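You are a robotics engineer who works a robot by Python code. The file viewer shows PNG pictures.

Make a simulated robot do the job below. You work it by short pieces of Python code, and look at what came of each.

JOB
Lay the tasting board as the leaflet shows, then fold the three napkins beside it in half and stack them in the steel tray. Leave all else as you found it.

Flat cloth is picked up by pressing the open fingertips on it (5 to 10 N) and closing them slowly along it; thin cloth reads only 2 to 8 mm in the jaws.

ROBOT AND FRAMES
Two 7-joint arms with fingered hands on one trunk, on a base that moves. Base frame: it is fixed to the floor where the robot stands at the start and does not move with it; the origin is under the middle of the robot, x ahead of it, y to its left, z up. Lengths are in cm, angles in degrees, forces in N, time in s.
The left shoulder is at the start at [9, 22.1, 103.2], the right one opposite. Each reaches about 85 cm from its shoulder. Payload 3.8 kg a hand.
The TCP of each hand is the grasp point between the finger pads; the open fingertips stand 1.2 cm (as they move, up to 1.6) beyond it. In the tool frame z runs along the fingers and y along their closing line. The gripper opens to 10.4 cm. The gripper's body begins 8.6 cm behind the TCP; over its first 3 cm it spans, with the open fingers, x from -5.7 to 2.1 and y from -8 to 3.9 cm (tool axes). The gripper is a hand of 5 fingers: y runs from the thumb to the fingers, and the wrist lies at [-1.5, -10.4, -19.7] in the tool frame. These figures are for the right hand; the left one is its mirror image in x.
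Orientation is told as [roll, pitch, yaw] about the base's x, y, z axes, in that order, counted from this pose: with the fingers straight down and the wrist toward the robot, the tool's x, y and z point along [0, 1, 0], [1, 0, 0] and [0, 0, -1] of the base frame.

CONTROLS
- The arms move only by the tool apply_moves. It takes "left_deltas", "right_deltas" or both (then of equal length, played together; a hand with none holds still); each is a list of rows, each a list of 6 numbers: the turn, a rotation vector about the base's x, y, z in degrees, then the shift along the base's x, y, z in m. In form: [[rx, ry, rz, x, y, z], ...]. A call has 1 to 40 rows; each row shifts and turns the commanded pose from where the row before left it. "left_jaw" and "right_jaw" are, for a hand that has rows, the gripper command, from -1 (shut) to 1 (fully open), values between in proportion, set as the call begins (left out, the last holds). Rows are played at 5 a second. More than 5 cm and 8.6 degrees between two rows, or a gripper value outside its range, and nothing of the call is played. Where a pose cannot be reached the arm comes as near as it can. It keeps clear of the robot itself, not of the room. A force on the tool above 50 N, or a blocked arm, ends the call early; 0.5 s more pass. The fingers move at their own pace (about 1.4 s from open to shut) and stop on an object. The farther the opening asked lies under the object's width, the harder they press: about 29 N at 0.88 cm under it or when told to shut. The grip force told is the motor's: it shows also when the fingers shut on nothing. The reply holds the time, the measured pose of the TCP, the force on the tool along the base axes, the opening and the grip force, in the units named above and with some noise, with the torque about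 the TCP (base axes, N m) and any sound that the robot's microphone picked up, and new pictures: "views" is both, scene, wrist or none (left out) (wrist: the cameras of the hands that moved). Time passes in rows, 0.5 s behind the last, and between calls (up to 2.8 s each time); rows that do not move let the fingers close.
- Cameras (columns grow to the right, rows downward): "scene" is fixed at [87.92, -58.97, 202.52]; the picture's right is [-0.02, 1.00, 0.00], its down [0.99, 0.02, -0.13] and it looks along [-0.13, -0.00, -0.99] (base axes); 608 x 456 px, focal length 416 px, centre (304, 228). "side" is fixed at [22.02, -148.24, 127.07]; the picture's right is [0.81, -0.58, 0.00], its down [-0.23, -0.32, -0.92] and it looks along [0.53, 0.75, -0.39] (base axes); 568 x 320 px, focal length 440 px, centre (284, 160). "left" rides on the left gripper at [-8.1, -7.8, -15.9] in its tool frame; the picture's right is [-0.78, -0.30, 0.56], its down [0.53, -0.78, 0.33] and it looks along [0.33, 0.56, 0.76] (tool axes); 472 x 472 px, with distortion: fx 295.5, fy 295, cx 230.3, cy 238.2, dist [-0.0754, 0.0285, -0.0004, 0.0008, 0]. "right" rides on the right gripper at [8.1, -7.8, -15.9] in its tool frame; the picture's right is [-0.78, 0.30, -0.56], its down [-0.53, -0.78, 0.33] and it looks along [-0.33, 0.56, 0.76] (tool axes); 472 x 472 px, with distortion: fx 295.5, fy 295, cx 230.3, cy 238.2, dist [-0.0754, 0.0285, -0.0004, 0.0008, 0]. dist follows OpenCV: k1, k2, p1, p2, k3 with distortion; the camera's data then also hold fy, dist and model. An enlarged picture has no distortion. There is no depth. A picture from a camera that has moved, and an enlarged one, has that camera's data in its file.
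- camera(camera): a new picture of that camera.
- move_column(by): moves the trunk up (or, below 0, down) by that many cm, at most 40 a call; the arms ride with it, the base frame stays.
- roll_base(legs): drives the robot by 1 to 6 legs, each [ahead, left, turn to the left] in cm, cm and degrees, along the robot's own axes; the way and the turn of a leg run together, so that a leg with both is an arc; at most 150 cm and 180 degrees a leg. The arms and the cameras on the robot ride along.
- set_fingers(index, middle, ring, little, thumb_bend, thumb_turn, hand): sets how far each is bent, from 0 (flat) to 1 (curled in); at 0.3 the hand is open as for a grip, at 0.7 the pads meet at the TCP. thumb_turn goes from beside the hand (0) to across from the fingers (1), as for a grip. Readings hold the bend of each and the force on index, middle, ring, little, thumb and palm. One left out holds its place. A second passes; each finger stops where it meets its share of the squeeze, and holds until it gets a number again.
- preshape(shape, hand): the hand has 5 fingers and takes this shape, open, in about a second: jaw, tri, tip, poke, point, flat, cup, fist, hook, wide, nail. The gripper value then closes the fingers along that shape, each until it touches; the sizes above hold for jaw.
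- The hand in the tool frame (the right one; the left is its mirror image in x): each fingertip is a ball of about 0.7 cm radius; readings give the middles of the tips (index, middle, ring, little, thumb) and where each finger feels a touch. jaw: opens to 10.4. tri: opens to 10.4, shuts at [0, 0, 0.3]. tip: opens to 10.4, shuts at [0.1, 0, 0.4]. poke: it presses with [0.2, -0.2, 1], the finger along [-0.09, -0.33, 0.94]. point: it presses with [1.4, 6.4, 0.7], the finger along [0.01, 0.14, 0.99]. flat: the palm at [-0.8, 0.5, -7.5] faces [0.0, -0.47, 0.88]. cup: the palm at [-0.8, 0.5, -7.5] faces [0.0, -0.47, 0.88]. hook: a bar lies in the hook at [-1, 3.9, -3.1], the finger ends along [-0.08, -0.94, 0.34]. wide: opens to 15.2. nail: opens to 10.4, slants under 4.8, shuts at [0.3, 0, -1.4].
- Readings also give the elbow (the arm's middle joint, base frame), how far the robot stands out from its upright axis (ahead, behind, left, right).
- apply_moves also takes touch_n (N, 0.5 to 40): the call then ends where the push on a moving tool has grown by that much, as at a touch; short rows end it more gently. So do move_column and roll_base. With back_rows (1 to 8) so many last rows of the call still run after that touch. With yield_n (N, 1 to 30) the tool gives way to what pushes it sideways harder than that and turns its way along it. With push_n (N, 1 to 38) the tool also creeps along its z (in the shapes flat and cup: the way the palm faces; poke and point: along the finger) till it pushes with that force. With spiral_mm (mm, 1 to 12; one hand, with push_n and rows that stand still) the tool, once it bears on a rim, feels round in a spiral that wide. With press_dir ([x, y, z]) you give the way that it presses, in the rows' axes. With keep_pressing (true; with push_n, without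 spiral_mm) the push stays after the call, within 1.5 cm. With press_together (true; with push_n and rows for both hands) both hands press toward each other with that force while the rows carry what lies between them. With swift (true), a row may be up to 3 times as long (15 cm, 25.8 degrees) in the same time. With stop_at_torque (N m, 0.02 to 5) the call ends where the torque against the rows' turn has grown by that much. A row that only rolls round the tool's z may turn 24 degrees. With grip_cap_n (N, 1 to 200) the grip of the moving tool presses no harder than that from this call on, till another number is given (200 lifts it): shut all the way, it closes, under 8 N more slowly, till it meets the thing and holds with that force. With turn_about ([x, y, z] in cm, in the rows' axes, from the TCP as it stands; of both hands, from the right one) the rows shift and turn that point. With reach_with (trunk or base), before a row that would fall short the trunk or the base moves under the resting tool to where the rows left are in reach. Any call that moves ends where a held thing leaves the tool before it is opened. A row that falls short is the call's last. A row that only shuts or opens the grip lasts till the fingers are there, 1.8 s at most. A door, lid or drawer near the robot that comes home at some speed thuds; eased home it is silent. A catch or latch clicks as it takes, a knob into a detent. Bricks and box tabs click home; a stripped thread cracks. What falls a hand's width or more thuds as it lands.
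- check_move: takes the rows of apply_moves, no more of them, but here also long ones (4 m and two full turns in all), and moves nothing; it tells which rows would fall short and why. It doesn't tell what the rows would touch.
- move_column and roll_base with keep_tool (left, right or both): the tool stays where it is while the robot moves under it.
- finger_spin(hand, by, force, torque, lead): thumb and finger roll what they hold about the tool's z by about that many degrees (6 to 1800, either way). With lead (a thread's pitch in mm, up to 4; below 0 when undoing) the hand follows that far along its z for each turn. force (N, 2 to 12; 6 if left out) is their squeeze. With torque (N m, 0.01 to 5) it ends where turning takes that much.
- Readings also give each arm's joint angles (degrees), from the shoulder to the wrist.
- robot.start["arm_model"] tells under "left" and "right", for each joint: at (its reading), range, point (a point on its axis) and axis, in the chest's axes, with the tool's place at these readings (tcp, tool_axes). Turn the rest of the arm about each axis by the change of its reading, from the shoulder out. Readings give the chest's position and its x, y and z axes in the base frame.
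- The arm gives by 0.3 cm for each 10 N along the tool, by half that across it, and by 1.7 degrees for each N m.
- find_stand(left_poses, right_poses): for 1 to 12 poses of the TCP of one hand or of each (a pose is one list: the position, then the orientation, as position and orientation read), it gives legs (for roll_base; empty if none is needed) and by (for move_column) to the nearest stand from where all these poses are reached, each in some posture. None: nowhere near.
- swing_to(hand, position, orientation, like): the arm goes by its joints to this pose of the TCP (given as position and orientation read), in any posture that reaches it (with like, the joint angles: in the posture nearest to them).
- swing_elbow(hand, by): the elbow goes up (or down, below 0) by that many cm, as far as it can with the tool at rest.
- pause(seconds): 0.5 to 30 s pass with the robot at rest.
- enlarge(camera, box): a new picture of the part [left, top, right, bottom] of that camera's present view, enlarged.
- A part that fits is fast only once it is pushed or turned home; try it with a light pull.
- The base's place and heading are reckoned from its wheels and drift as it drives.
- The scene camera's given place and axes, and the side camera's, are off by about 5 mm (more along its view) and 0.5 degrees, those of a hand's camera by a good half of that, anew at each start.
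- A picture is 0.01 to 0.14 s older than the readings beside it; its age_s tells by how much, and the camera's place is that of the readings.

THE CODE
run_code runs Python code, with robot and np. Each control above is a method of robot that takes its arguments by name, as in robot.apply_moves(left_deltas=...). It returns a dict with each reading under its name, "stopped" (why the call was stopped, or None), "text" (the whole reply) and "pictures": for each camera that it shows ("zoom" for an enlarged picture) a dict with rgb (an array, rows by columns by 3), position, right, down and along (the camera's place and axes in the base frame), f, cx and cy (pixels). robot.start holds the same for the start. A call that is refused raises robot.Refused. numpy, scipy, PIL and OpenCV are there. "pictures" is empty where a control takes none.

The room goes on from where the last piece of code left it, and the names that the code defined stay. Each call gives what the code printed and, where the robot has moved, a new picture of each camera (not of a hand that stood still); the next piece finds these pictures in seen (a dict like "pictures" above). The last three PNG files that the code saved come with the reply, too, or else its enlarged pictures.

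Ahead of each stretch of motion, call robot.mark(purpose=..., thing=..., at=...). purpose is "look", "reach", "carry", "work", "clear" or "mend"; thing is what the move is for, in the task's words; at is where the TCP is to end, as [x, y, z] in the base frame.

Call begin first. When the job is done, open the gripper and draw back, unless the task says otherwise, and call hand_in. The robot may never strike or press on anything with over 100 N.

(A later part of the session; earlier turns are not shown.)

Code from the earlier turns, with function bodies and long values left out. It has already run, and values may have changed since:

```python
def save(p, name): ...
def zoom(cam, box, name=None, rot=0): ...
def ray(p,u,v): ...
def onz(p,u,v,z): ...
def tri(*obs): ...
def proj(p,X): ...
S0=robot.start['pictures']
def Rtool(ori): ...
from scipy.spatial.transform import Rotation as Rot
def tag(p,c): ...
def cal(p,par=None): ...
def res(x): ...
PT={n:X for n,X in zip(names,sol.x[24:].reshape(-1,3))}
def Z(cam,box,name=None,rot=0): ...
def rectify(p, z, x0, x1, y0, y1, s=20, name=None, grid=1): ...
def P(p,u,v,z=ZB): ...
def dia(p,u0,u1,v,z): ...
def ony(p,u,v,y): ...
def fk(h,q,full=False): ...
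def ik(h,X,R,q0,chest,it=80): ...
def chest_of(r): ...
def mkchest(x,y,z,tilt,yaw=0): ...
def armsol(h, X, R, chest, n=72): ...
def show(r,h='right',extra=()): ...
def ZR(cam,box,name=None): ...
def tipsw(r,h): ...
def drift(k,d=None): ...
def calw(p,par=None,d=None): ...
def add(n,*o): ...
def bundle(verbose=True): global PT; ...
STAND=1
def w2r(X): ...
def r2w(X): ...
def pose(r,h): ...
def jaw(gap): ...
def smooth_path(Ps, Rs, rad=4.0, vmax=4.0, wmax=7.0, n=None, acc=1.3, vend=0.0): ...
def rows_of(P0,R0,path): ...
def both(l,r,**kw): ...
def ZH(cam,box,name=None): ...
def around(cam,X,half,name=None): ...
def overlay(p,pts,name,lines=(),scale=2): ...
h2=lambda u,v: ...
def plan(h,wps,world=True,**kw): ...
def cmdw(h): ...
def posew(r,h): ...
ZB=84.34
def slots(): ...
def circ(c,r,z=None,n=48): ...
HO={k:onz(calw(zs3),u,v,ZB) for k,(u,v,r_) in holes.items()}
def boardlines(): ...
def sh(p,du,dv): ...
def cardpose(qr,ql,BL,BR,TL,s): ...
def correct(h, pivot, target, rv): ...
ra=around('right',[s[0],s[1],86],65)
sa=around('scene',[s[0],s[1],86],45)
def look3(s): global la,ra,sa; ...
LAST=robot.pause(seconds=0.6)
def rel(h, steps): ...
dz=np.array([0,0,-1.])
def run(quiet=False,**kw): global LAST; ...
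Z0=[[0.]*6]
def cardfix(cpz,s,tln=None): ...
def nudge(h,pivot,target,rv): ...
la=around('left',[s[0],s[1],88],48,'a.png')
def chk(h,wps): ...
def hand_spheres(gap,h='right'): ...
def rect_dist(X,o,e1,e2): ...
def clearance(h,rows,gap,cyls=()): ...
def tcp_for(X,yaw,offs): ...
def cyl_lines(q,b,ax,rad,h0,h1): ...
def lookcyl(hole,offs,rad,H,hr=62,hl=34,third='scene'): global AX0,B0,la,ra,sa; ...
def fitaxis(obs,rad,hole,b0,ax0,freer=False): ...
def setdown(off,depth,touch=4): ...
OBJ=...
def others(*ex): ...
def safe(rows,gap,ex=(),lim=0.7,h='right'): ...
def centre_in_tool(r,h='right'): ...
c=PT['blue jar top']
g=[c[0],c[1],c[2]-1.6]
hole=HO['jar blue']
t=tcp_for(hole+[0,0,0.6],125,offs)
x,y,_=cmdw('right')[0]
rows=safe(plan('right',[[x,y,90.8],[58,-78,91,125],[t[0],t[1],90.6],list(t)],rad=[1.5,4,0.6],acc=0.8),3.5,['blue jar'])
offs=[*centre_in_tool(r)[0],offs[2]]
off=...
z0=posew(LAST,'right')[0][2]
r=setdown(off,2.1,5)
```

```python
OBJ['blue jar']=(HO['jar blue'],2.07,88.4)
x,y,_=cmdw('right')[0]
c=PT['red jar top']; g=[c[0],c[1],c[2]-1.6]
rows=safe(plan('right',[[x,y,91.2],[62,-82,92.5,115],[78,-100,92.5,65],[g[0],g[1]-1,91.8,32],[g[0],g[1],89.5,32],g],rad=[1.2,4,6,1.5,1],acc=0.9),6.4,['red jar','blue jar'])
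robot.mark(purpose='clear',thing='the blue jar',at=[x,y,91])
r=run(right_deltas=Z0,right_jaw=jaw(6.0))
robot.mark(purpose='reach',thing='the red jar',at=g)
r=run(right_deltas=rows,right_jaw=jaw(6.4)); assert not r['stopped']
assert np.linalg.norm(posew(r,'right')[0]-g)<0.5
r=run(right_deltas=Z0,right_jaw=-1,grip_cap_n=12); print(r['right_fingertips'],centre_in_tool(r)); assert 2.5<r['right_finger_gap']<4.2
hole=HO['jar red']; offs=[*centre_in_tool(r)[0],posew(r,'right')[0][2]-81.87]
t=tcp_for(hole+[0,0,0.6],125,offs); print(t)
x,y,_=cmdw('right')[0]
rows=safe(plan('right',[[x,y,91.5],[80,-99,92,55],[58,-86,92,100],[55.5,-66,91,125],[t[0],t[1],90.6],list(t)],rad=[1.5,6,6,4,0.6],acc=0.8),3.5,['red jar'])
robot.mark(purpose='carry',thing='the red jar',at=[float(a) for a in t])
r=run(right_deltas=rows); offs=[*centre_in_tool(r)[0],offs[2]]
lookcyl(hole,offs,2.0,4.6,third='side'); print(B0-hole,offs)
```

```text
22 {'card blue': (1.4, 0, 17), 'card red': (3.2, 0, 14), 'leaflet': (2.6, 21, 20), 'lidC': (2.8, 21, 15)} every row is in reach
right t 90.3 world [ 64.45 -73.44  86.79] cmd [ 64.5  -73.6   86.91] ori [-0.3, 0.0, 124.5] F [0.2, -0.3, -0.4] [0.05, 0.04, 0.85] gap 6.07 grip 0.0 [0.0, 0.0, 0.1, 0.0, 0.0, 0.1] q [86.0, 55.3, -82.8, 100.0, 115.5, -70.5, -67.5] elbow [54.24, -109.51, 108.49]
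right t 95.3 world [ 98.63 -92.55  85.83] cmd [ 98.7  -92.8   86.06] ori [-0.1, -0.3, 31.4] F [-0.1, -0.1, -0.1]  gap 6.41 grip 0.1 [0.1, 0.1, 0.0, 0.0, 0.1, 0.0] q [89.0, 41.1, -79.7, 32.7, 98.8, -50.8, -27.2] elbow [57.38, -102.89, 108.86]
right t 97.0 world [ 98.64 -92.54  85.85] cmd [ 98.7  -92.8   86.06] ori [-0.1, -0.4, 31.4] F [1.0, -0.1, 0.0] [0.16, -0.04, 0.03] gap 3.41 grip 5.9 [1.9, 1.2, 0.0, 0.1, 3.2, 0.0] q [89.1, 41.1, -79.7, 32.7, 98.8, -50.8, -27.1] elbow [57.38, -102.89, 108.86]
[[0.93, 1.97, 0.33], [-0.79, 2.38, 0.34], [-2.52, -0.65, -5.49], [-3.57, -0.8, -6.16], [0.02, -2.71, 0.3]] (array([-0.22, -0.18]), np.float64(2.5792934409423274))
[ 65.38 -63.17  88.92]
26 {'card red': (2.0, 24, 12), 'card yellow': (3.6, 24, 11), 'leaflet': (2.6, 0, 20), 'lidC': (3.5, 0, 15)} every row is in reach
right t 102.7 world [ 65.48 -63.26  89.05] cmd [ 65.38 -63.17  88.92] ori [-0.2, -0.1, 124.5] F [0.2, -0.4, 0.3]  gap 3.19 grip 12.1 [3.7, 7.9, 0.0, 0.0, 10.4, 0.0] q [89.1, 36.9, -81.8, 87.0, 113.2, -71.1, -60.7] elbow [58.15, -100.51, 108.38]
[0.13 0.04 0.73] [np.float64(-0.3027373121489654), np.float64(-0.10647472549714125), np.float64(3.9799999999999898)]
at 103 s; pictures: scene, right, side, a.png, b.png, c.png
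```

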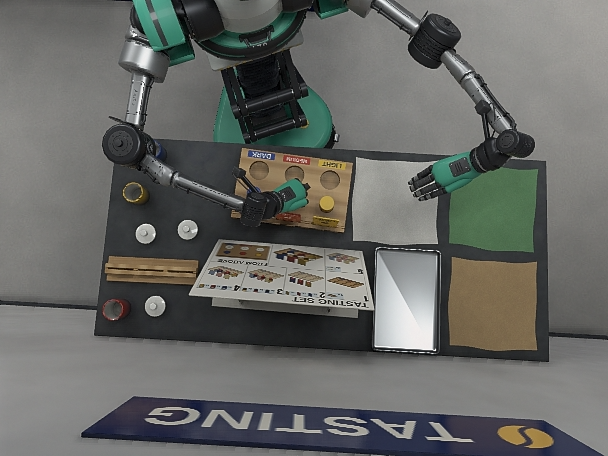

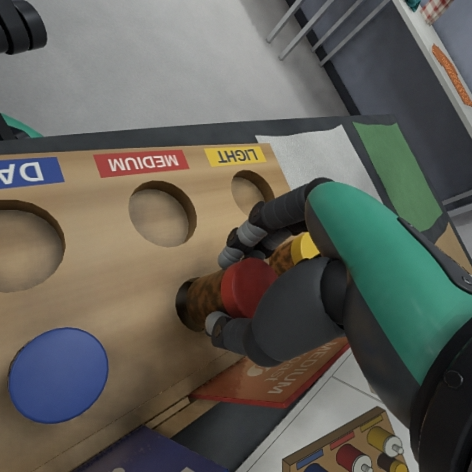

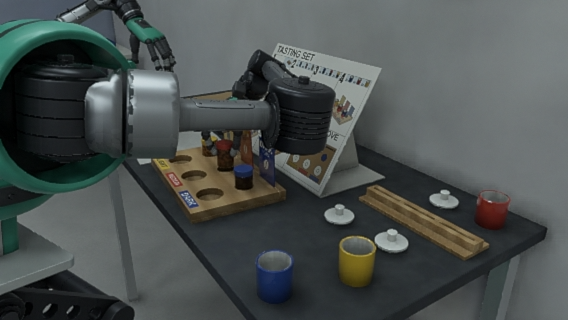

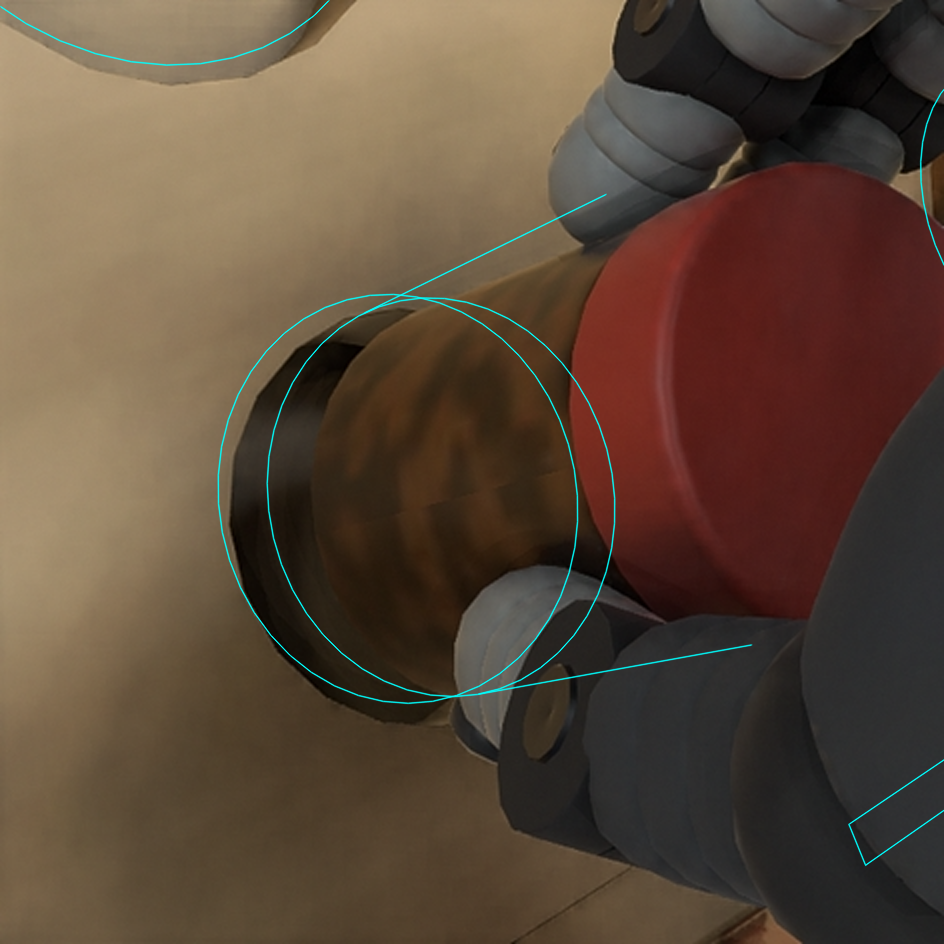

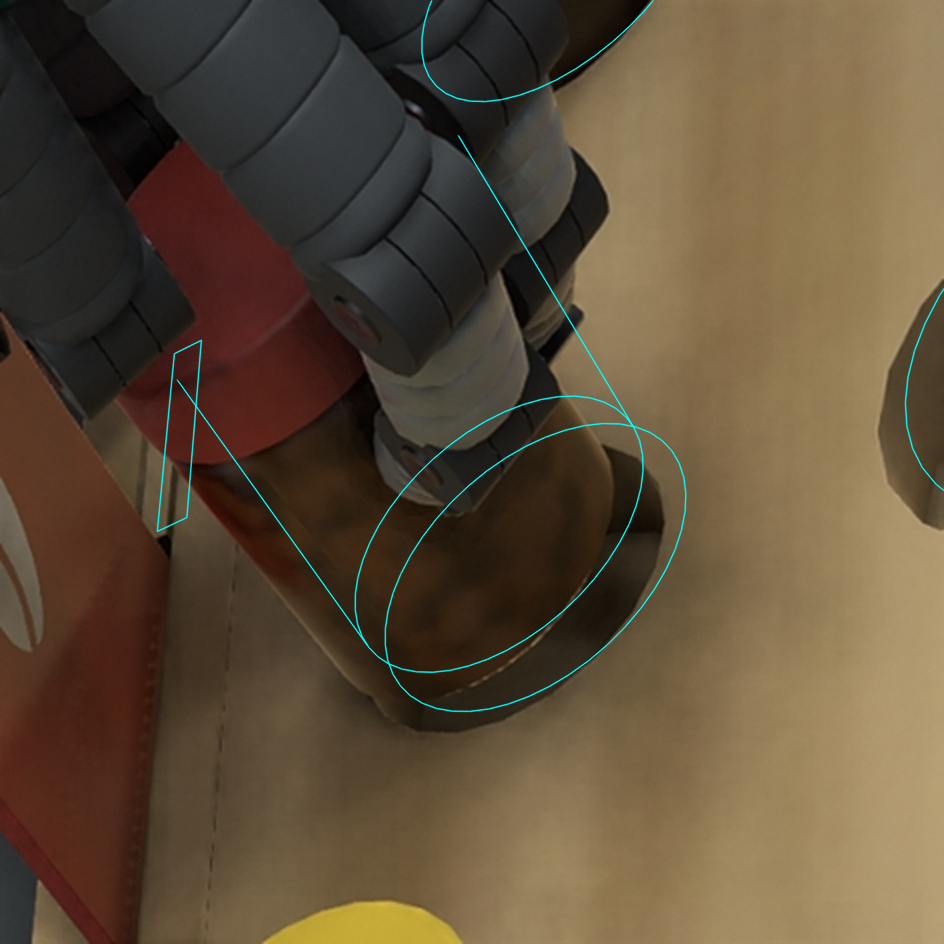

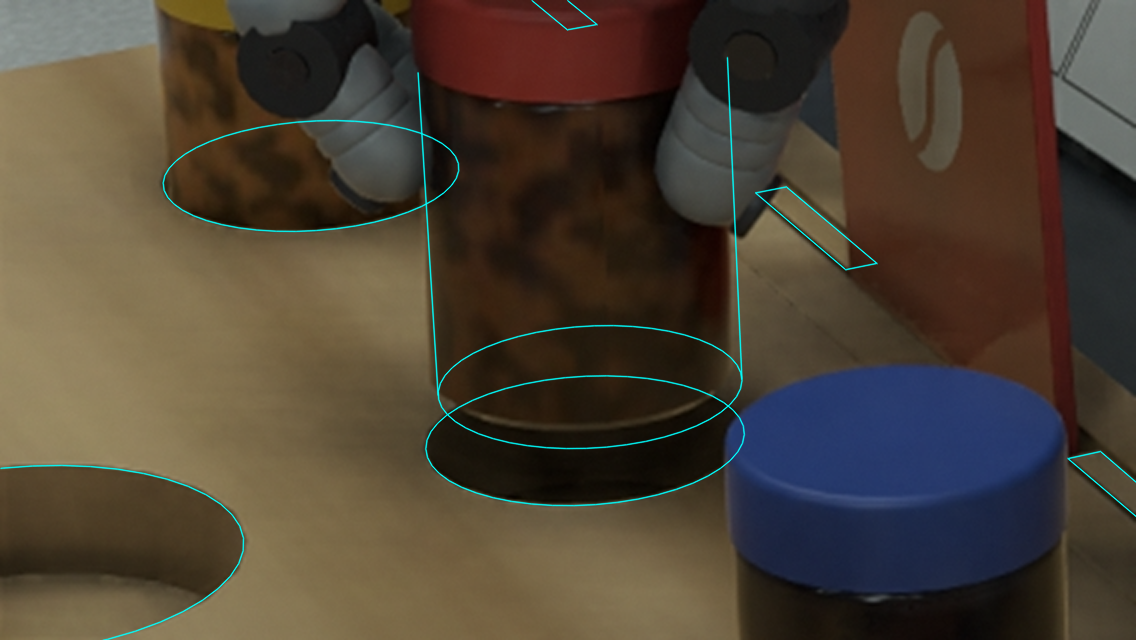

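```python
off,lean=fitaxis([(sh(ra,12,18),[(430,304),(580,249)]),(sh(la,-23,21),[(200,497),(345,672),(562,388),(598,443)]),(sh(sa,0,0),[(424,220),(432,375),(727,240),(731,360)])],2.0,hole,B0,AX0)
```

```text
offset [0.11 0.25] lean deg [2.22 1.5 ] r 1.975 res [ 0.02 -0.02  0.01 -0.01  0.01 -0.01  0.01 -0.02 -0.01  0.01  0.04  0.03 -0.03]
at 103 s; pictures: none, as the robot has not moved
```

```python
def setdown2(hole,off,lean,h0,depth,touch=5,zh=ZB):
    piv=np.array([hole[0]+off[0],hole[1]+off[1],zh+0.5]); rv=np.degrees([lean[1],-lean[0],0])
    tg=nudge('right',piv,[hole[0],hole[1],zh+0.5-(h0-0.3)],rv)
    rows=plan('right',[tg],vmax=1,wmax=2,acc=.5,n=2); n=int(np.ceil(depth/0.4))
    return run(right_deltas=rows+rel('right',[dz*.15]+[dz*depth/n]*n+[dz*.2,dz*.15,dz*.15]),touch_n=touch)
z0=posew(LAST,'right')[0][2]
r=setdown2(hole,off*0.9,lean,0.73,1.7); print('sank',z0-posew(LAST,'right')[0][2])
a=around('side',hole+[0,0,2],40,'a.png')
```

```text
right t 105.3 world [ 65.03 -63.49  86.65] cmd [ 65.12 -63.51  86.65] ori [-3.2, -0.3, 124.5] F [1.1, 0.6, 1.2]  gap 3.23 grip 12.3 [3.2, 7.8, 0.1, 0.0, 10.9, 0.1] q [86.1, 38.9, -82.0, 90.2, 110.2, -66.8, -62.0] elbow [57.54, -102.07, 107.25]
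STOP stopped in row 11 (right hand): the force on the tool changed by as much as was asked; the commanded pose now lies on the row's line, as far along as the tool got
sank 2.3999999999999915
at 105 s; pictures: scene, right, side, a.png
```

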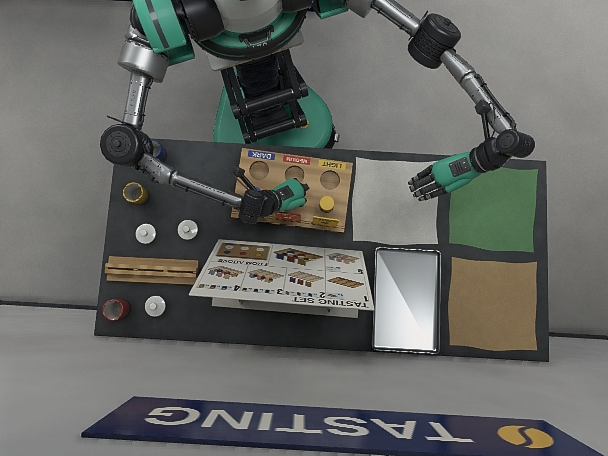

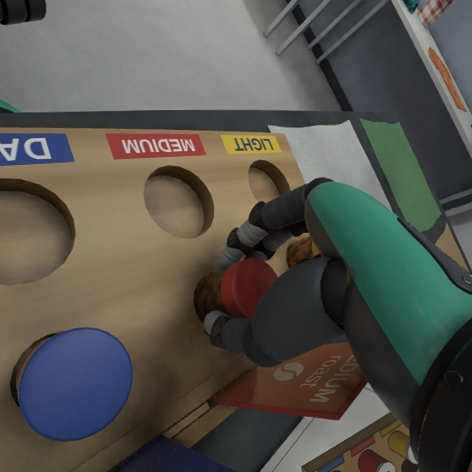

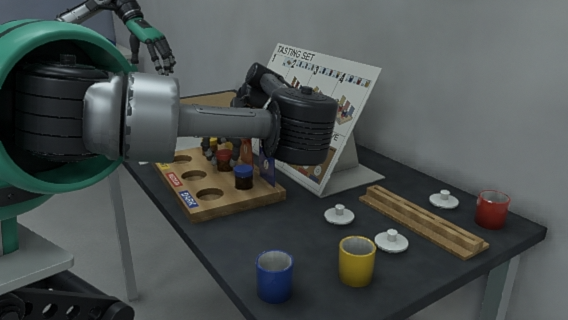

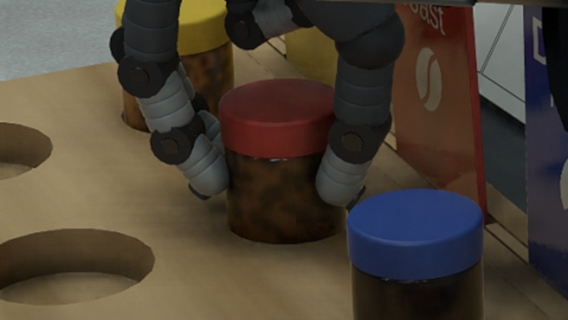

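```python
OBJ['red jar']=(HO['jar red'],2.07,88.4)
x,y,_=cmdw('right')[0]
c=PT['yellow cup top']; g=[c[0],c[1],c[2]-1.6]
rows=safe(plan('right',[[x,y,91.4],[58.5,-70,93,115],[61,-95,93],[g[0],g[1],91.5,90],g],rad=[1.2,4,5,2],acc=0.9),7.0,['red jar','yellow cup'])
robot.mark(purpose='clear',thing='the red jar',at=[x,y,91])
r=run(right_deltas=Z0,right_jaw=jaw(6.0))
robot.mark(purpose='reach',thing='the yellow cup',at=g)
r=run(right_deltas=rows,right_jaw=jaw(7.8)); assert not r['stopped']
assert np.linalg.norm(posew(r,'right')[0]-g)<0.5
r=run(right_deltas=Z0*2,right_jaw=-1,grip_cap_n=14); print(r['right_fingertips'],centre_in_tool(r)); assert 4<r['right_finger_gap']<5.8
hole=HO['cup yellow']; offs=[*centre_in_tool(r)[0],posew(r,'right')[0][2]-81.87]
t=tcp_for(hole+[0,0,0.6],100,offs); print(t)
x,y,_=cmdw('right')[0]
rows=safe(plan('right',[[x,y,91],[56,-80,91.2,100],[56.5,-58,91],[t[0],t[1],90.6],list(t)],rad=[1.5,6,3,0.6],acc=0.8),5,['yellow cup'])
robot.mark(purpose='carry',thing='the yellow cup',at=[float(a) for a in t])
r=run(right_deltas=rows); offs=[*centre_in_tool(r)[0],offs[2]]
lookcyl(hole,offs,2.78,5.8,hr=75,hl=42,third='side'); print(B0-hole,offs)
```

```text
19 {'card blue': (3.3, 2, 16), 'card red': (2.0, 0, 16), 'blue jar': (3.2, 4, 15)} every row is in reach
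right t 107.0 world [ 65.05 -63.48  86.6 ] cmd [ 65.12 -63.51  86.65] ori [-3.2, -0.3, 124.4] F [-0.1, -0.3, 0.5] [-0.03, 0.21, 0.61] gap 5.99 grip 0.1 [0.1, 0.0, 0.0, 0.0, 0.0, 0.1] q [86.0, 38.9, -82.0, 90.1, 110.2, -66.7, -62.0] elbow [57.54, -102.07, 107.25]
right t 111.3 world [  64.77 -107.85   85.83] cmd [  64.79 -107.83   86.16] ori [0.0, -0.3, 89.4] F [-0.9, 0.5, -0.2]  gap 7.79 grip 0.2 [0.1, 0.0, 0.0, 0.0, 0.0, 0.0] q [81.0, 106.2, -87.0, 101.3, 131.2, -68.5, -87.7] elbow [34.4, -123.48, 114.34]
right t 113.2 world [  64.78 -107.8    85.88] cmd [  64.79 -107.83   86.16] ori [-0.1, -0.3, 89.4] F [0.0, 0.0, -0.7] [0.14, -0.07, -0.04] gap 4.77 grip 14.0 [6.1, 6.6, 0.1, 0.0, 12.5, 0.0] q [81.0, 106.2, -86.9, 101.4, 131.1, -68.5, -87.6] elbow [34.47, -123.91, 114.51]
[[0.89, 2.92, 0.4], [-0.9, 3.13, 0.35], [-2.48, -0.69, -5.93], [-3.64, -0.68, -6.48], [0.01, -3.34, 0.24]] (array([-0.18, -0.09]), np.float64(3.2676959053305996))
[ 58.93 -51.79  88.95]
21 {} every row is in reach
right t 117.8 world [ 58.87 -51.74  88.97] cmd [ 58.93 -51.79  88.95] ori [-0.3, -0.1, 99.3] F [-0.9, -0.1, -1.1]  gap 4.72 grip 14.2 [6.1, 7.8, 0.0, 0.1, 13.7, 0.0] q [88.3, 24.8, -83.2, 95.0, 87.4, -56.4, -12.6] elbow [58.48, -94.41, 107.27]
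[-0.04  0.06  0.62] [np.float64(-0.18424270425453473), np.float64(-0.09458991062492322), np.float64(4.009999999999991)]
at 118 s; pictures: scene, right, side, a.png, b.png, c.png
```

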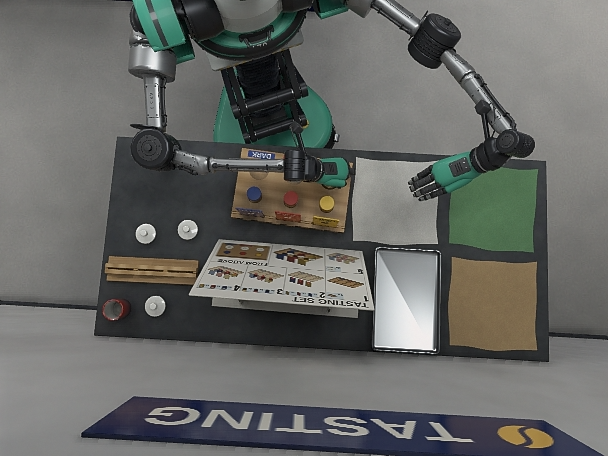

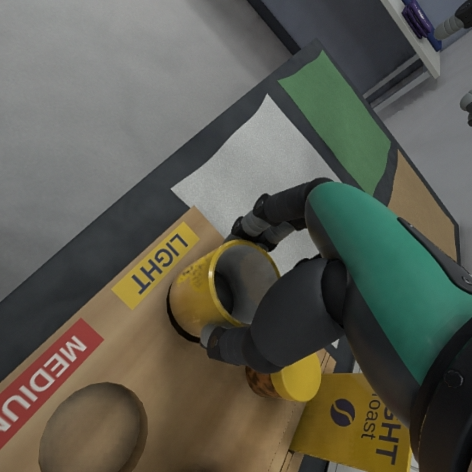

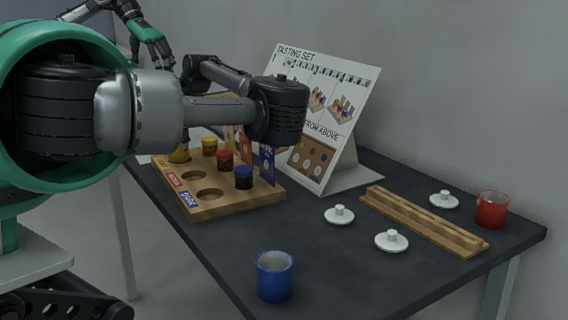

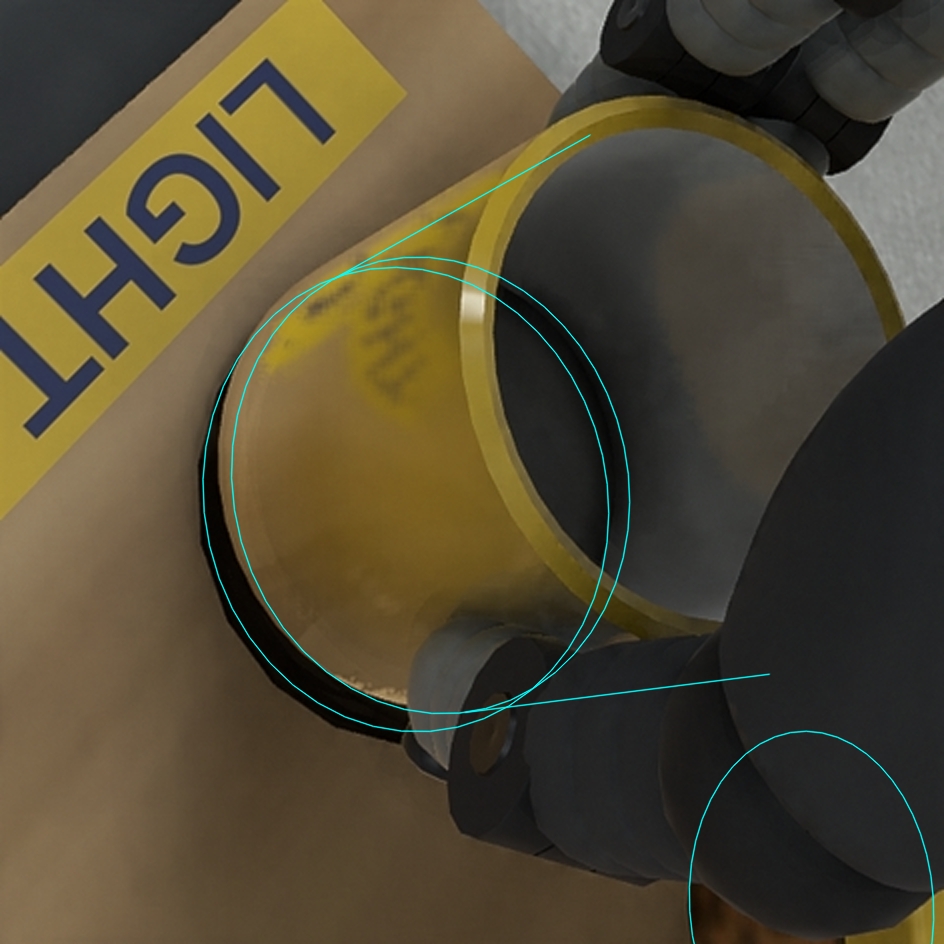

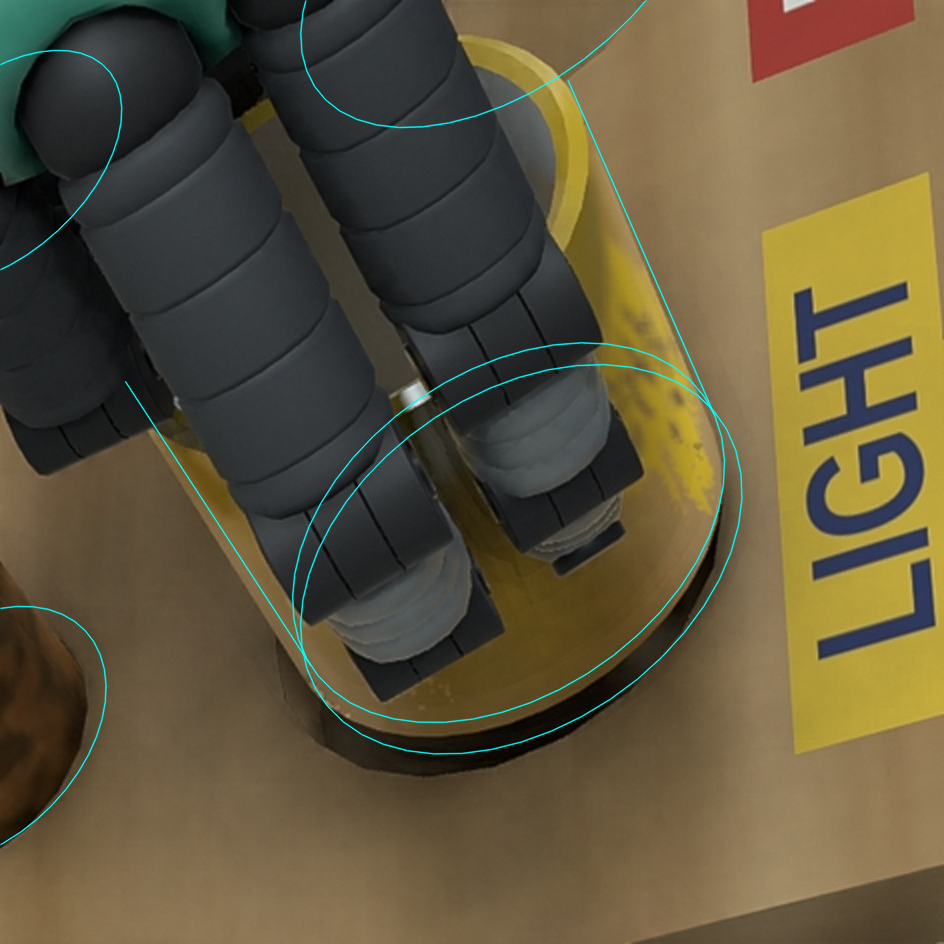

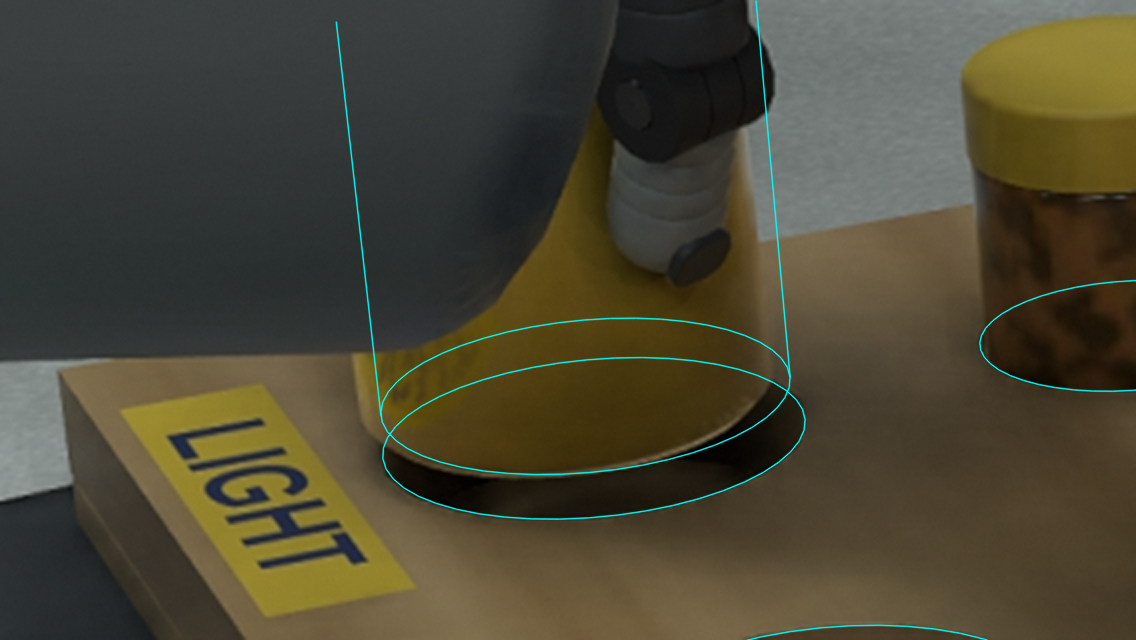

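```python
off,lean=fitaxis([(sh(ra,-4,13),[(330,266),(520,146)]),(sh(la,-20,21),[(160,445),(290,660),(590,135),(712,420)]),(sh(sa,0,0),[(353,360),(358,410),(748,140),(771,350)])],2.78,hole,B0,AX0)
```

```text
offset [-0.27  0.17] lean deg [-0.91  0.01] r 2.796 res [-0.01  0.01 -0.03  0.01 -0.04  0.01  0.01  0.02  0.    0.02 -0.01  0.    0.02]
at 118 s; pictures: none, as the robot has not moved
```

```python
z0=posew(LAST,'right')[0][2]
r=setdown2(hole,off*0.9,lean*0.7,0.55,1.7); print('sank',z0-posew(LAST,'right')[0][2])
a=around('side',hole+[0,0,2],40,'a.png');a=around('left',hole+[0,0,1],42,'b.png')
```

```text
right t 120.4 world [ 59.25 -52.01  86.84] cmd [ 59.22 -51.95  86.84] ori [0.2, -0.2, 99.3] F [0.2, -0.2, -1.1]  gap 4.72 grip 14.0 [6.3, 7.9, 0.0, 0.0, 13.8, 0.1] q [86.0, 24.8, -83.6, 93.4, 86.8, -55.1, -14.7] elbow [58.25, -94.91, 106.41]
STOP stopped in row 10 (right hand): the force on the tool changed by as much as was asked; the commanded pose now lies on the row's line, as far along as the tool got
sank 2.1299999999999955
at 120 s; pictures: scene, right, side, a.png, b.png
```

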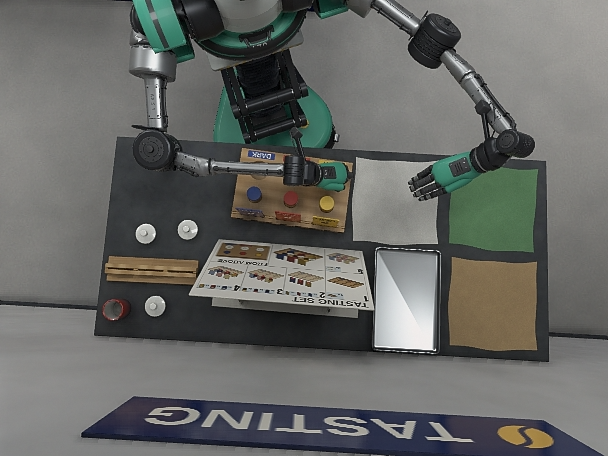

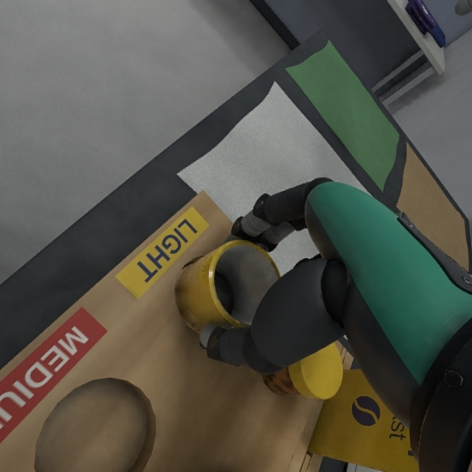

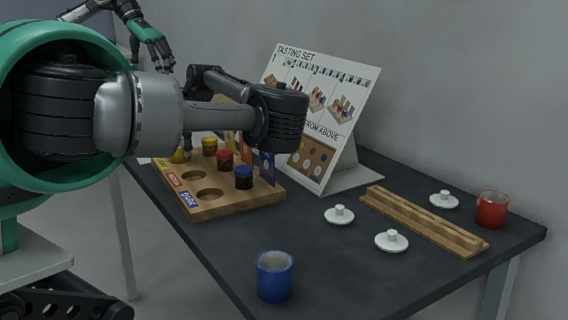

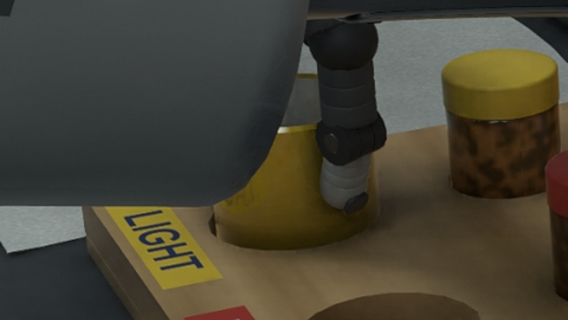

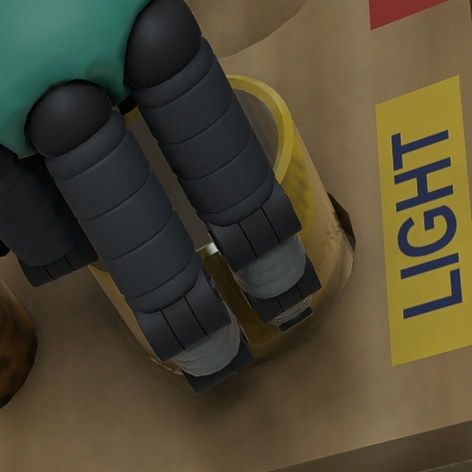

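```python
sc=calw(S0['scene'])
for uv in [(20,301),(90,305),(560,333),(600,335)]: print(onz(sc,*uv,0),onz(sc,uv[0],uv[1]+4,8))
print(PT['table far right'],PT['T fl'])
w=ZR('scene',[60,280,160,355],'a.png'); w2=ZR('scene',[508,305,608,380],'b.png')
```

```text
[ 101.55 -195.14    0.  ] [ 102.85 -189.61    8.  ]
[ 102.7  -161.31    0.  ] [ 103.96 -157.14    8.  ]
[110.92  64.65   0.  ] [111.83  59.68   8.  ]
[111.43  83.79   0.  ] [112.32  78.05   8.  ]
[ 105.41 -118.34   81.87] [109.8   11.24  81.87]
at 120 s; pictures: a.png, b.png
```

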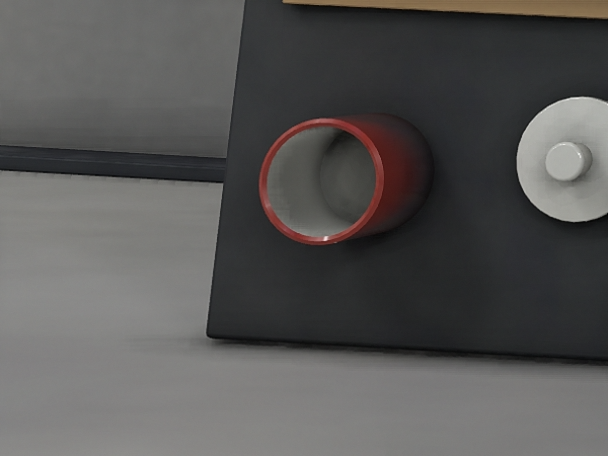

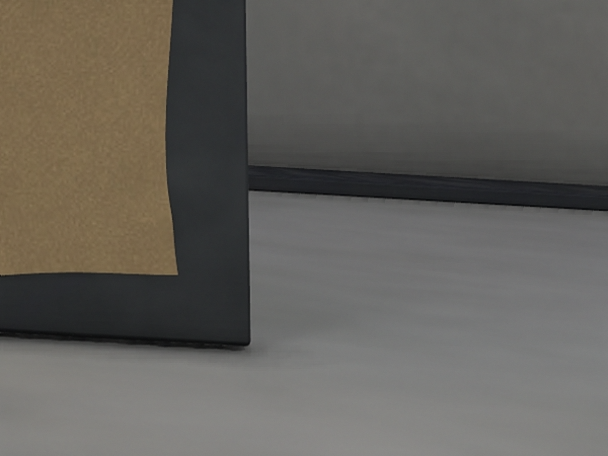

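```python
_cl0=clearance
def clearance(h,rows,gap,cyls=()):
    best=_cl0(h,rows,gap,cyls)
    P_,R_=cmdw(h); S=hand_spheres(gap,h); Rd=drift(STAND)[0]; m=(9,0,0)
    for i,w in enumerate(rows):
        P_=P_+Rd@np.array(w[3:])*100; R_=Rot.from_rotvec(Rd@np.radians(w[:3])).as_matrix()@R_
        X=P_+S[:,:3]@R_.T; dv=105.45+(X[:,1]+118.3)*0.0339-X[:,0]-S[:,3]
        if dv.min()<m[0]: m=(round(float(dv.min()),1),i,int(dv.argmin()))
    if m[0]<4: best['wall']=m
    return best
OBJ['yellow cup']=(HO['cup yellow'],2.8,88.6)
x,y,_=cmdw('right')[0]
c=PT['red cup top']; g=[c[0],c[1],c[2]-1.5]
rows=safe(plan('right',[[x,y,91.6],[57,-75,93,80],[68,-100,93,40],[g[0]-0.3,g[1],92,-15],[g[0],g[1],89.8,-15],g],rad=[1.2,6,8,1.5,1],acc=0.9),7.4,['yellow cup','red cup'])
robot.mark(purpose='clear',thing='the yellow cup',at=[x,y,91])
r=run(right_deltas=Z0,right_jaw=jaw(7.4))
robot.mark(purpose='reach',thing='the red cup',at=g)
r=run(right_deltas=rows); assert not r['stopped']
assert np.linalg.norm(posew(r,'right')[0]-g)<0.6
r=run(right_deltas=Z0*2,right_jaw=-1,grip_cap_n=14); print(r['right_fingertips'],centre_in_tool(r)); assert 4<r['right_finger_gap']<5.8
hole=HO['cup red']; offs=[*centre_in_tool(r)[0],posew(r,'right')[0][2]-81.87]
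t=tcp_for(hole+[0,0,0.6],70,offs); print(t)
x,y,_=cmdw('right')[0]
rows=safe(plan('right',[[x,y,91.4],[66,-99,91.6,30],[56,-84,91.4,60],[56.2,-68,91,70],[t[0],t[1],90.6],list(t)],rad=[1.5,6,6,3,0.6],acc=0.8),5,['red cup'])
robot.mark(purpose='carry',thing='the red cup',at=[float(a) for a in t])
r=run(right_deltas=rows); offs=[*centre_in_tool(r)[0],offs[2]]
lookcyl(hole,offs,2.8,5.8,hr=75,hl=40,third='side'); print(B0-hole,offs)
```

```text
28 {'yellow jar': (3.0, 0, 12), 'wall': (1.5, 27, 2)} every row is in reach
right t 122.1 world [ 59.27 -52.    86.8 ] cmd [ 59.22 -51.95  86.84] ori [0.2, -0.2, 99.3] F [-0.4, -0.8, -0.4] [-0.29, -0.19, -0.05] gap 7.48 grip 0.2 [0.1, 0.0, 0.0, 0.0, 0.1, 0.0] q [86.0, 24.8, -83.6, 93.3, 86.8, -55.1, -14.7] elbow [58.25, -94.91, 106.41]
right t 128.2 world [  97.83 -110.72   86.25] cmd [  97.6  -110.89   86.26] ori [-0.2, -0.2, -15.6] F [0.6, -0.2, 0.0]  gap 7.48 grip 0.0 [0.1, 0.0, 0.0, 0.0, 0.0, 0.1] q [84.9, 56.9, -75.5, 44.4, 66.2, -52.0, 28.0] elbow [54.27, -110.27, 108.56]
right t 129.9 world [  97.81 -110.7    86.25] cmd [  97.6  -110.89   86.26] ori [-0.2, -0.2, -15.6] F [-0.5, 1.0, 0.2] [0.15, -0.22, 0.11] gap 4.86 grip 14.4 [4.2, 5.2, 0.1, 0.0, 9.8, 0.0] q [84.9, 56.9, -75.5, 44.4, 66.1, -52.0, 28.1] elbow [54.27, -110.27, 108.56]
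[[0.91, 3.0, 0.42], [-0.94, 3.13, 0.4], [-2.5, -0.71, -5.8], [-3.61, -0.74, -6.41], [0.08, -3.3, 0.31]] (array([-0.1 , -0.05]), np.float64(3.2612329036063827))
[ 57.84 -62.2   89.32]
25 {'yellow cup': (3.0, 24, 1), 'wall': (2.1, 0, 2)} right hand would fall short: row 15, 16, 17 (row 15: joint 4 at its end (1 is at the shoulder); short by 1.6 cm and 2.0 degrees; another posture of the arm reaches the last pose; with reach_with the robot looks for a place from which the rows are in reach)
Traceback (most recent call last):
  File "code62", line 25, in <module>
    rows=safe(plan('right',[[x,y,91.4],[66,-99,91.6,30],[56,-84,91.4,60],[56.2,-68,91,70],[t[0],t[1],90.6],list(t)],rad=[1.5,6,6,3,0.6],acc=0.8),5,['red cup'])
  File "code53", line 8, in safe
    print(len(rows),cl,ck); assert all(v[0]>=lim for v in cl.values()) and ck.startswith('every'); return rows
                                   ^^^^^^^^^^^^^^^^^^^^^^^^^^^^^^^^^^^^^^^^^^^^^^^^^^^^^^^^^^^^^^
AssertionError
at 130 s; pictures: scene, right, side
```

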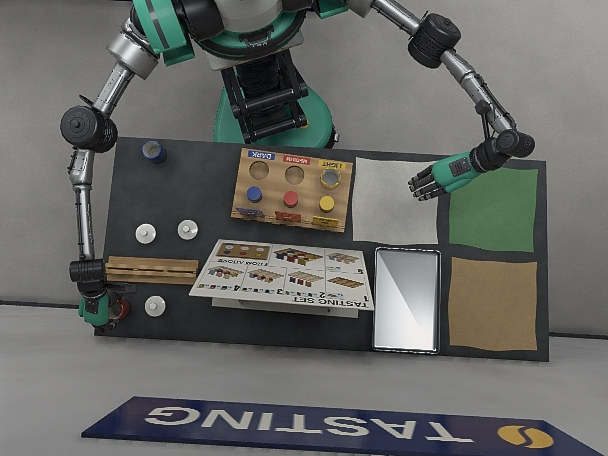

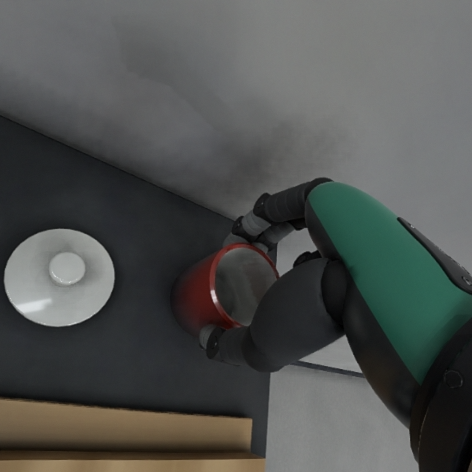

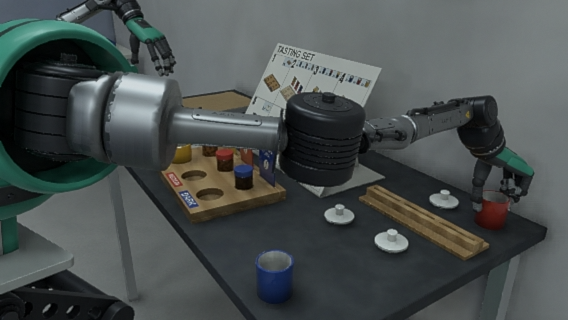

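```python
t=tcp_for(hole+[0,0,0.6],88,offs); print(t)
rows=safe(plan('right',[[x,y,91.4],[68,-98,91.6,55],[56.8,-84,91.4,88],[56.4,-68,91,88],[t[0],t[1],90.6],list(t)],rad=[1.5,6,6,3,0.6],acc=0.8,wmax=8),5,['red cup'])
robot.mark(purpose='carry',thing='the red cup',at=[float(a) for a in t])
r=run(right_deltas=rows); offs=[*centre_in_tool(r)[0],offs[2]]
lookcyl(hole,offs,2.8,5.8,hr=75,hl=40,third='side'); print(B0-hole,offs)
```

```text
[ 57.82 -62.23  89.32]
25 {'yellow cup': (3.1, 24, 5), 'wall': (2.1, 0, 2)} every row is in reach
right t 135.4 world [ 57.85 -62.04  89.44] cmd [ 57.82 -62.23  89.32] ori [-0.4, 0.0, 87.5] F [0.2, -0.1, -1.1]  gap 4.66 grip 13.9 [5.6, 8.0, 0.0, 0.0, 12.9, 0.1] q [86.3, 46.5, -82.0, 118.8, 78.4, -55.8, 4.1] elbow [56.55, -105.54, 108.06]
[0.16 0.16 0.72] [np.float64(-0.19598921030498864), np.float64(-0.08174463281837896), np.float64(4.3799999999999955)]
at 135 s; pictures: scene, right, side, a.png, b.png, c.png
```

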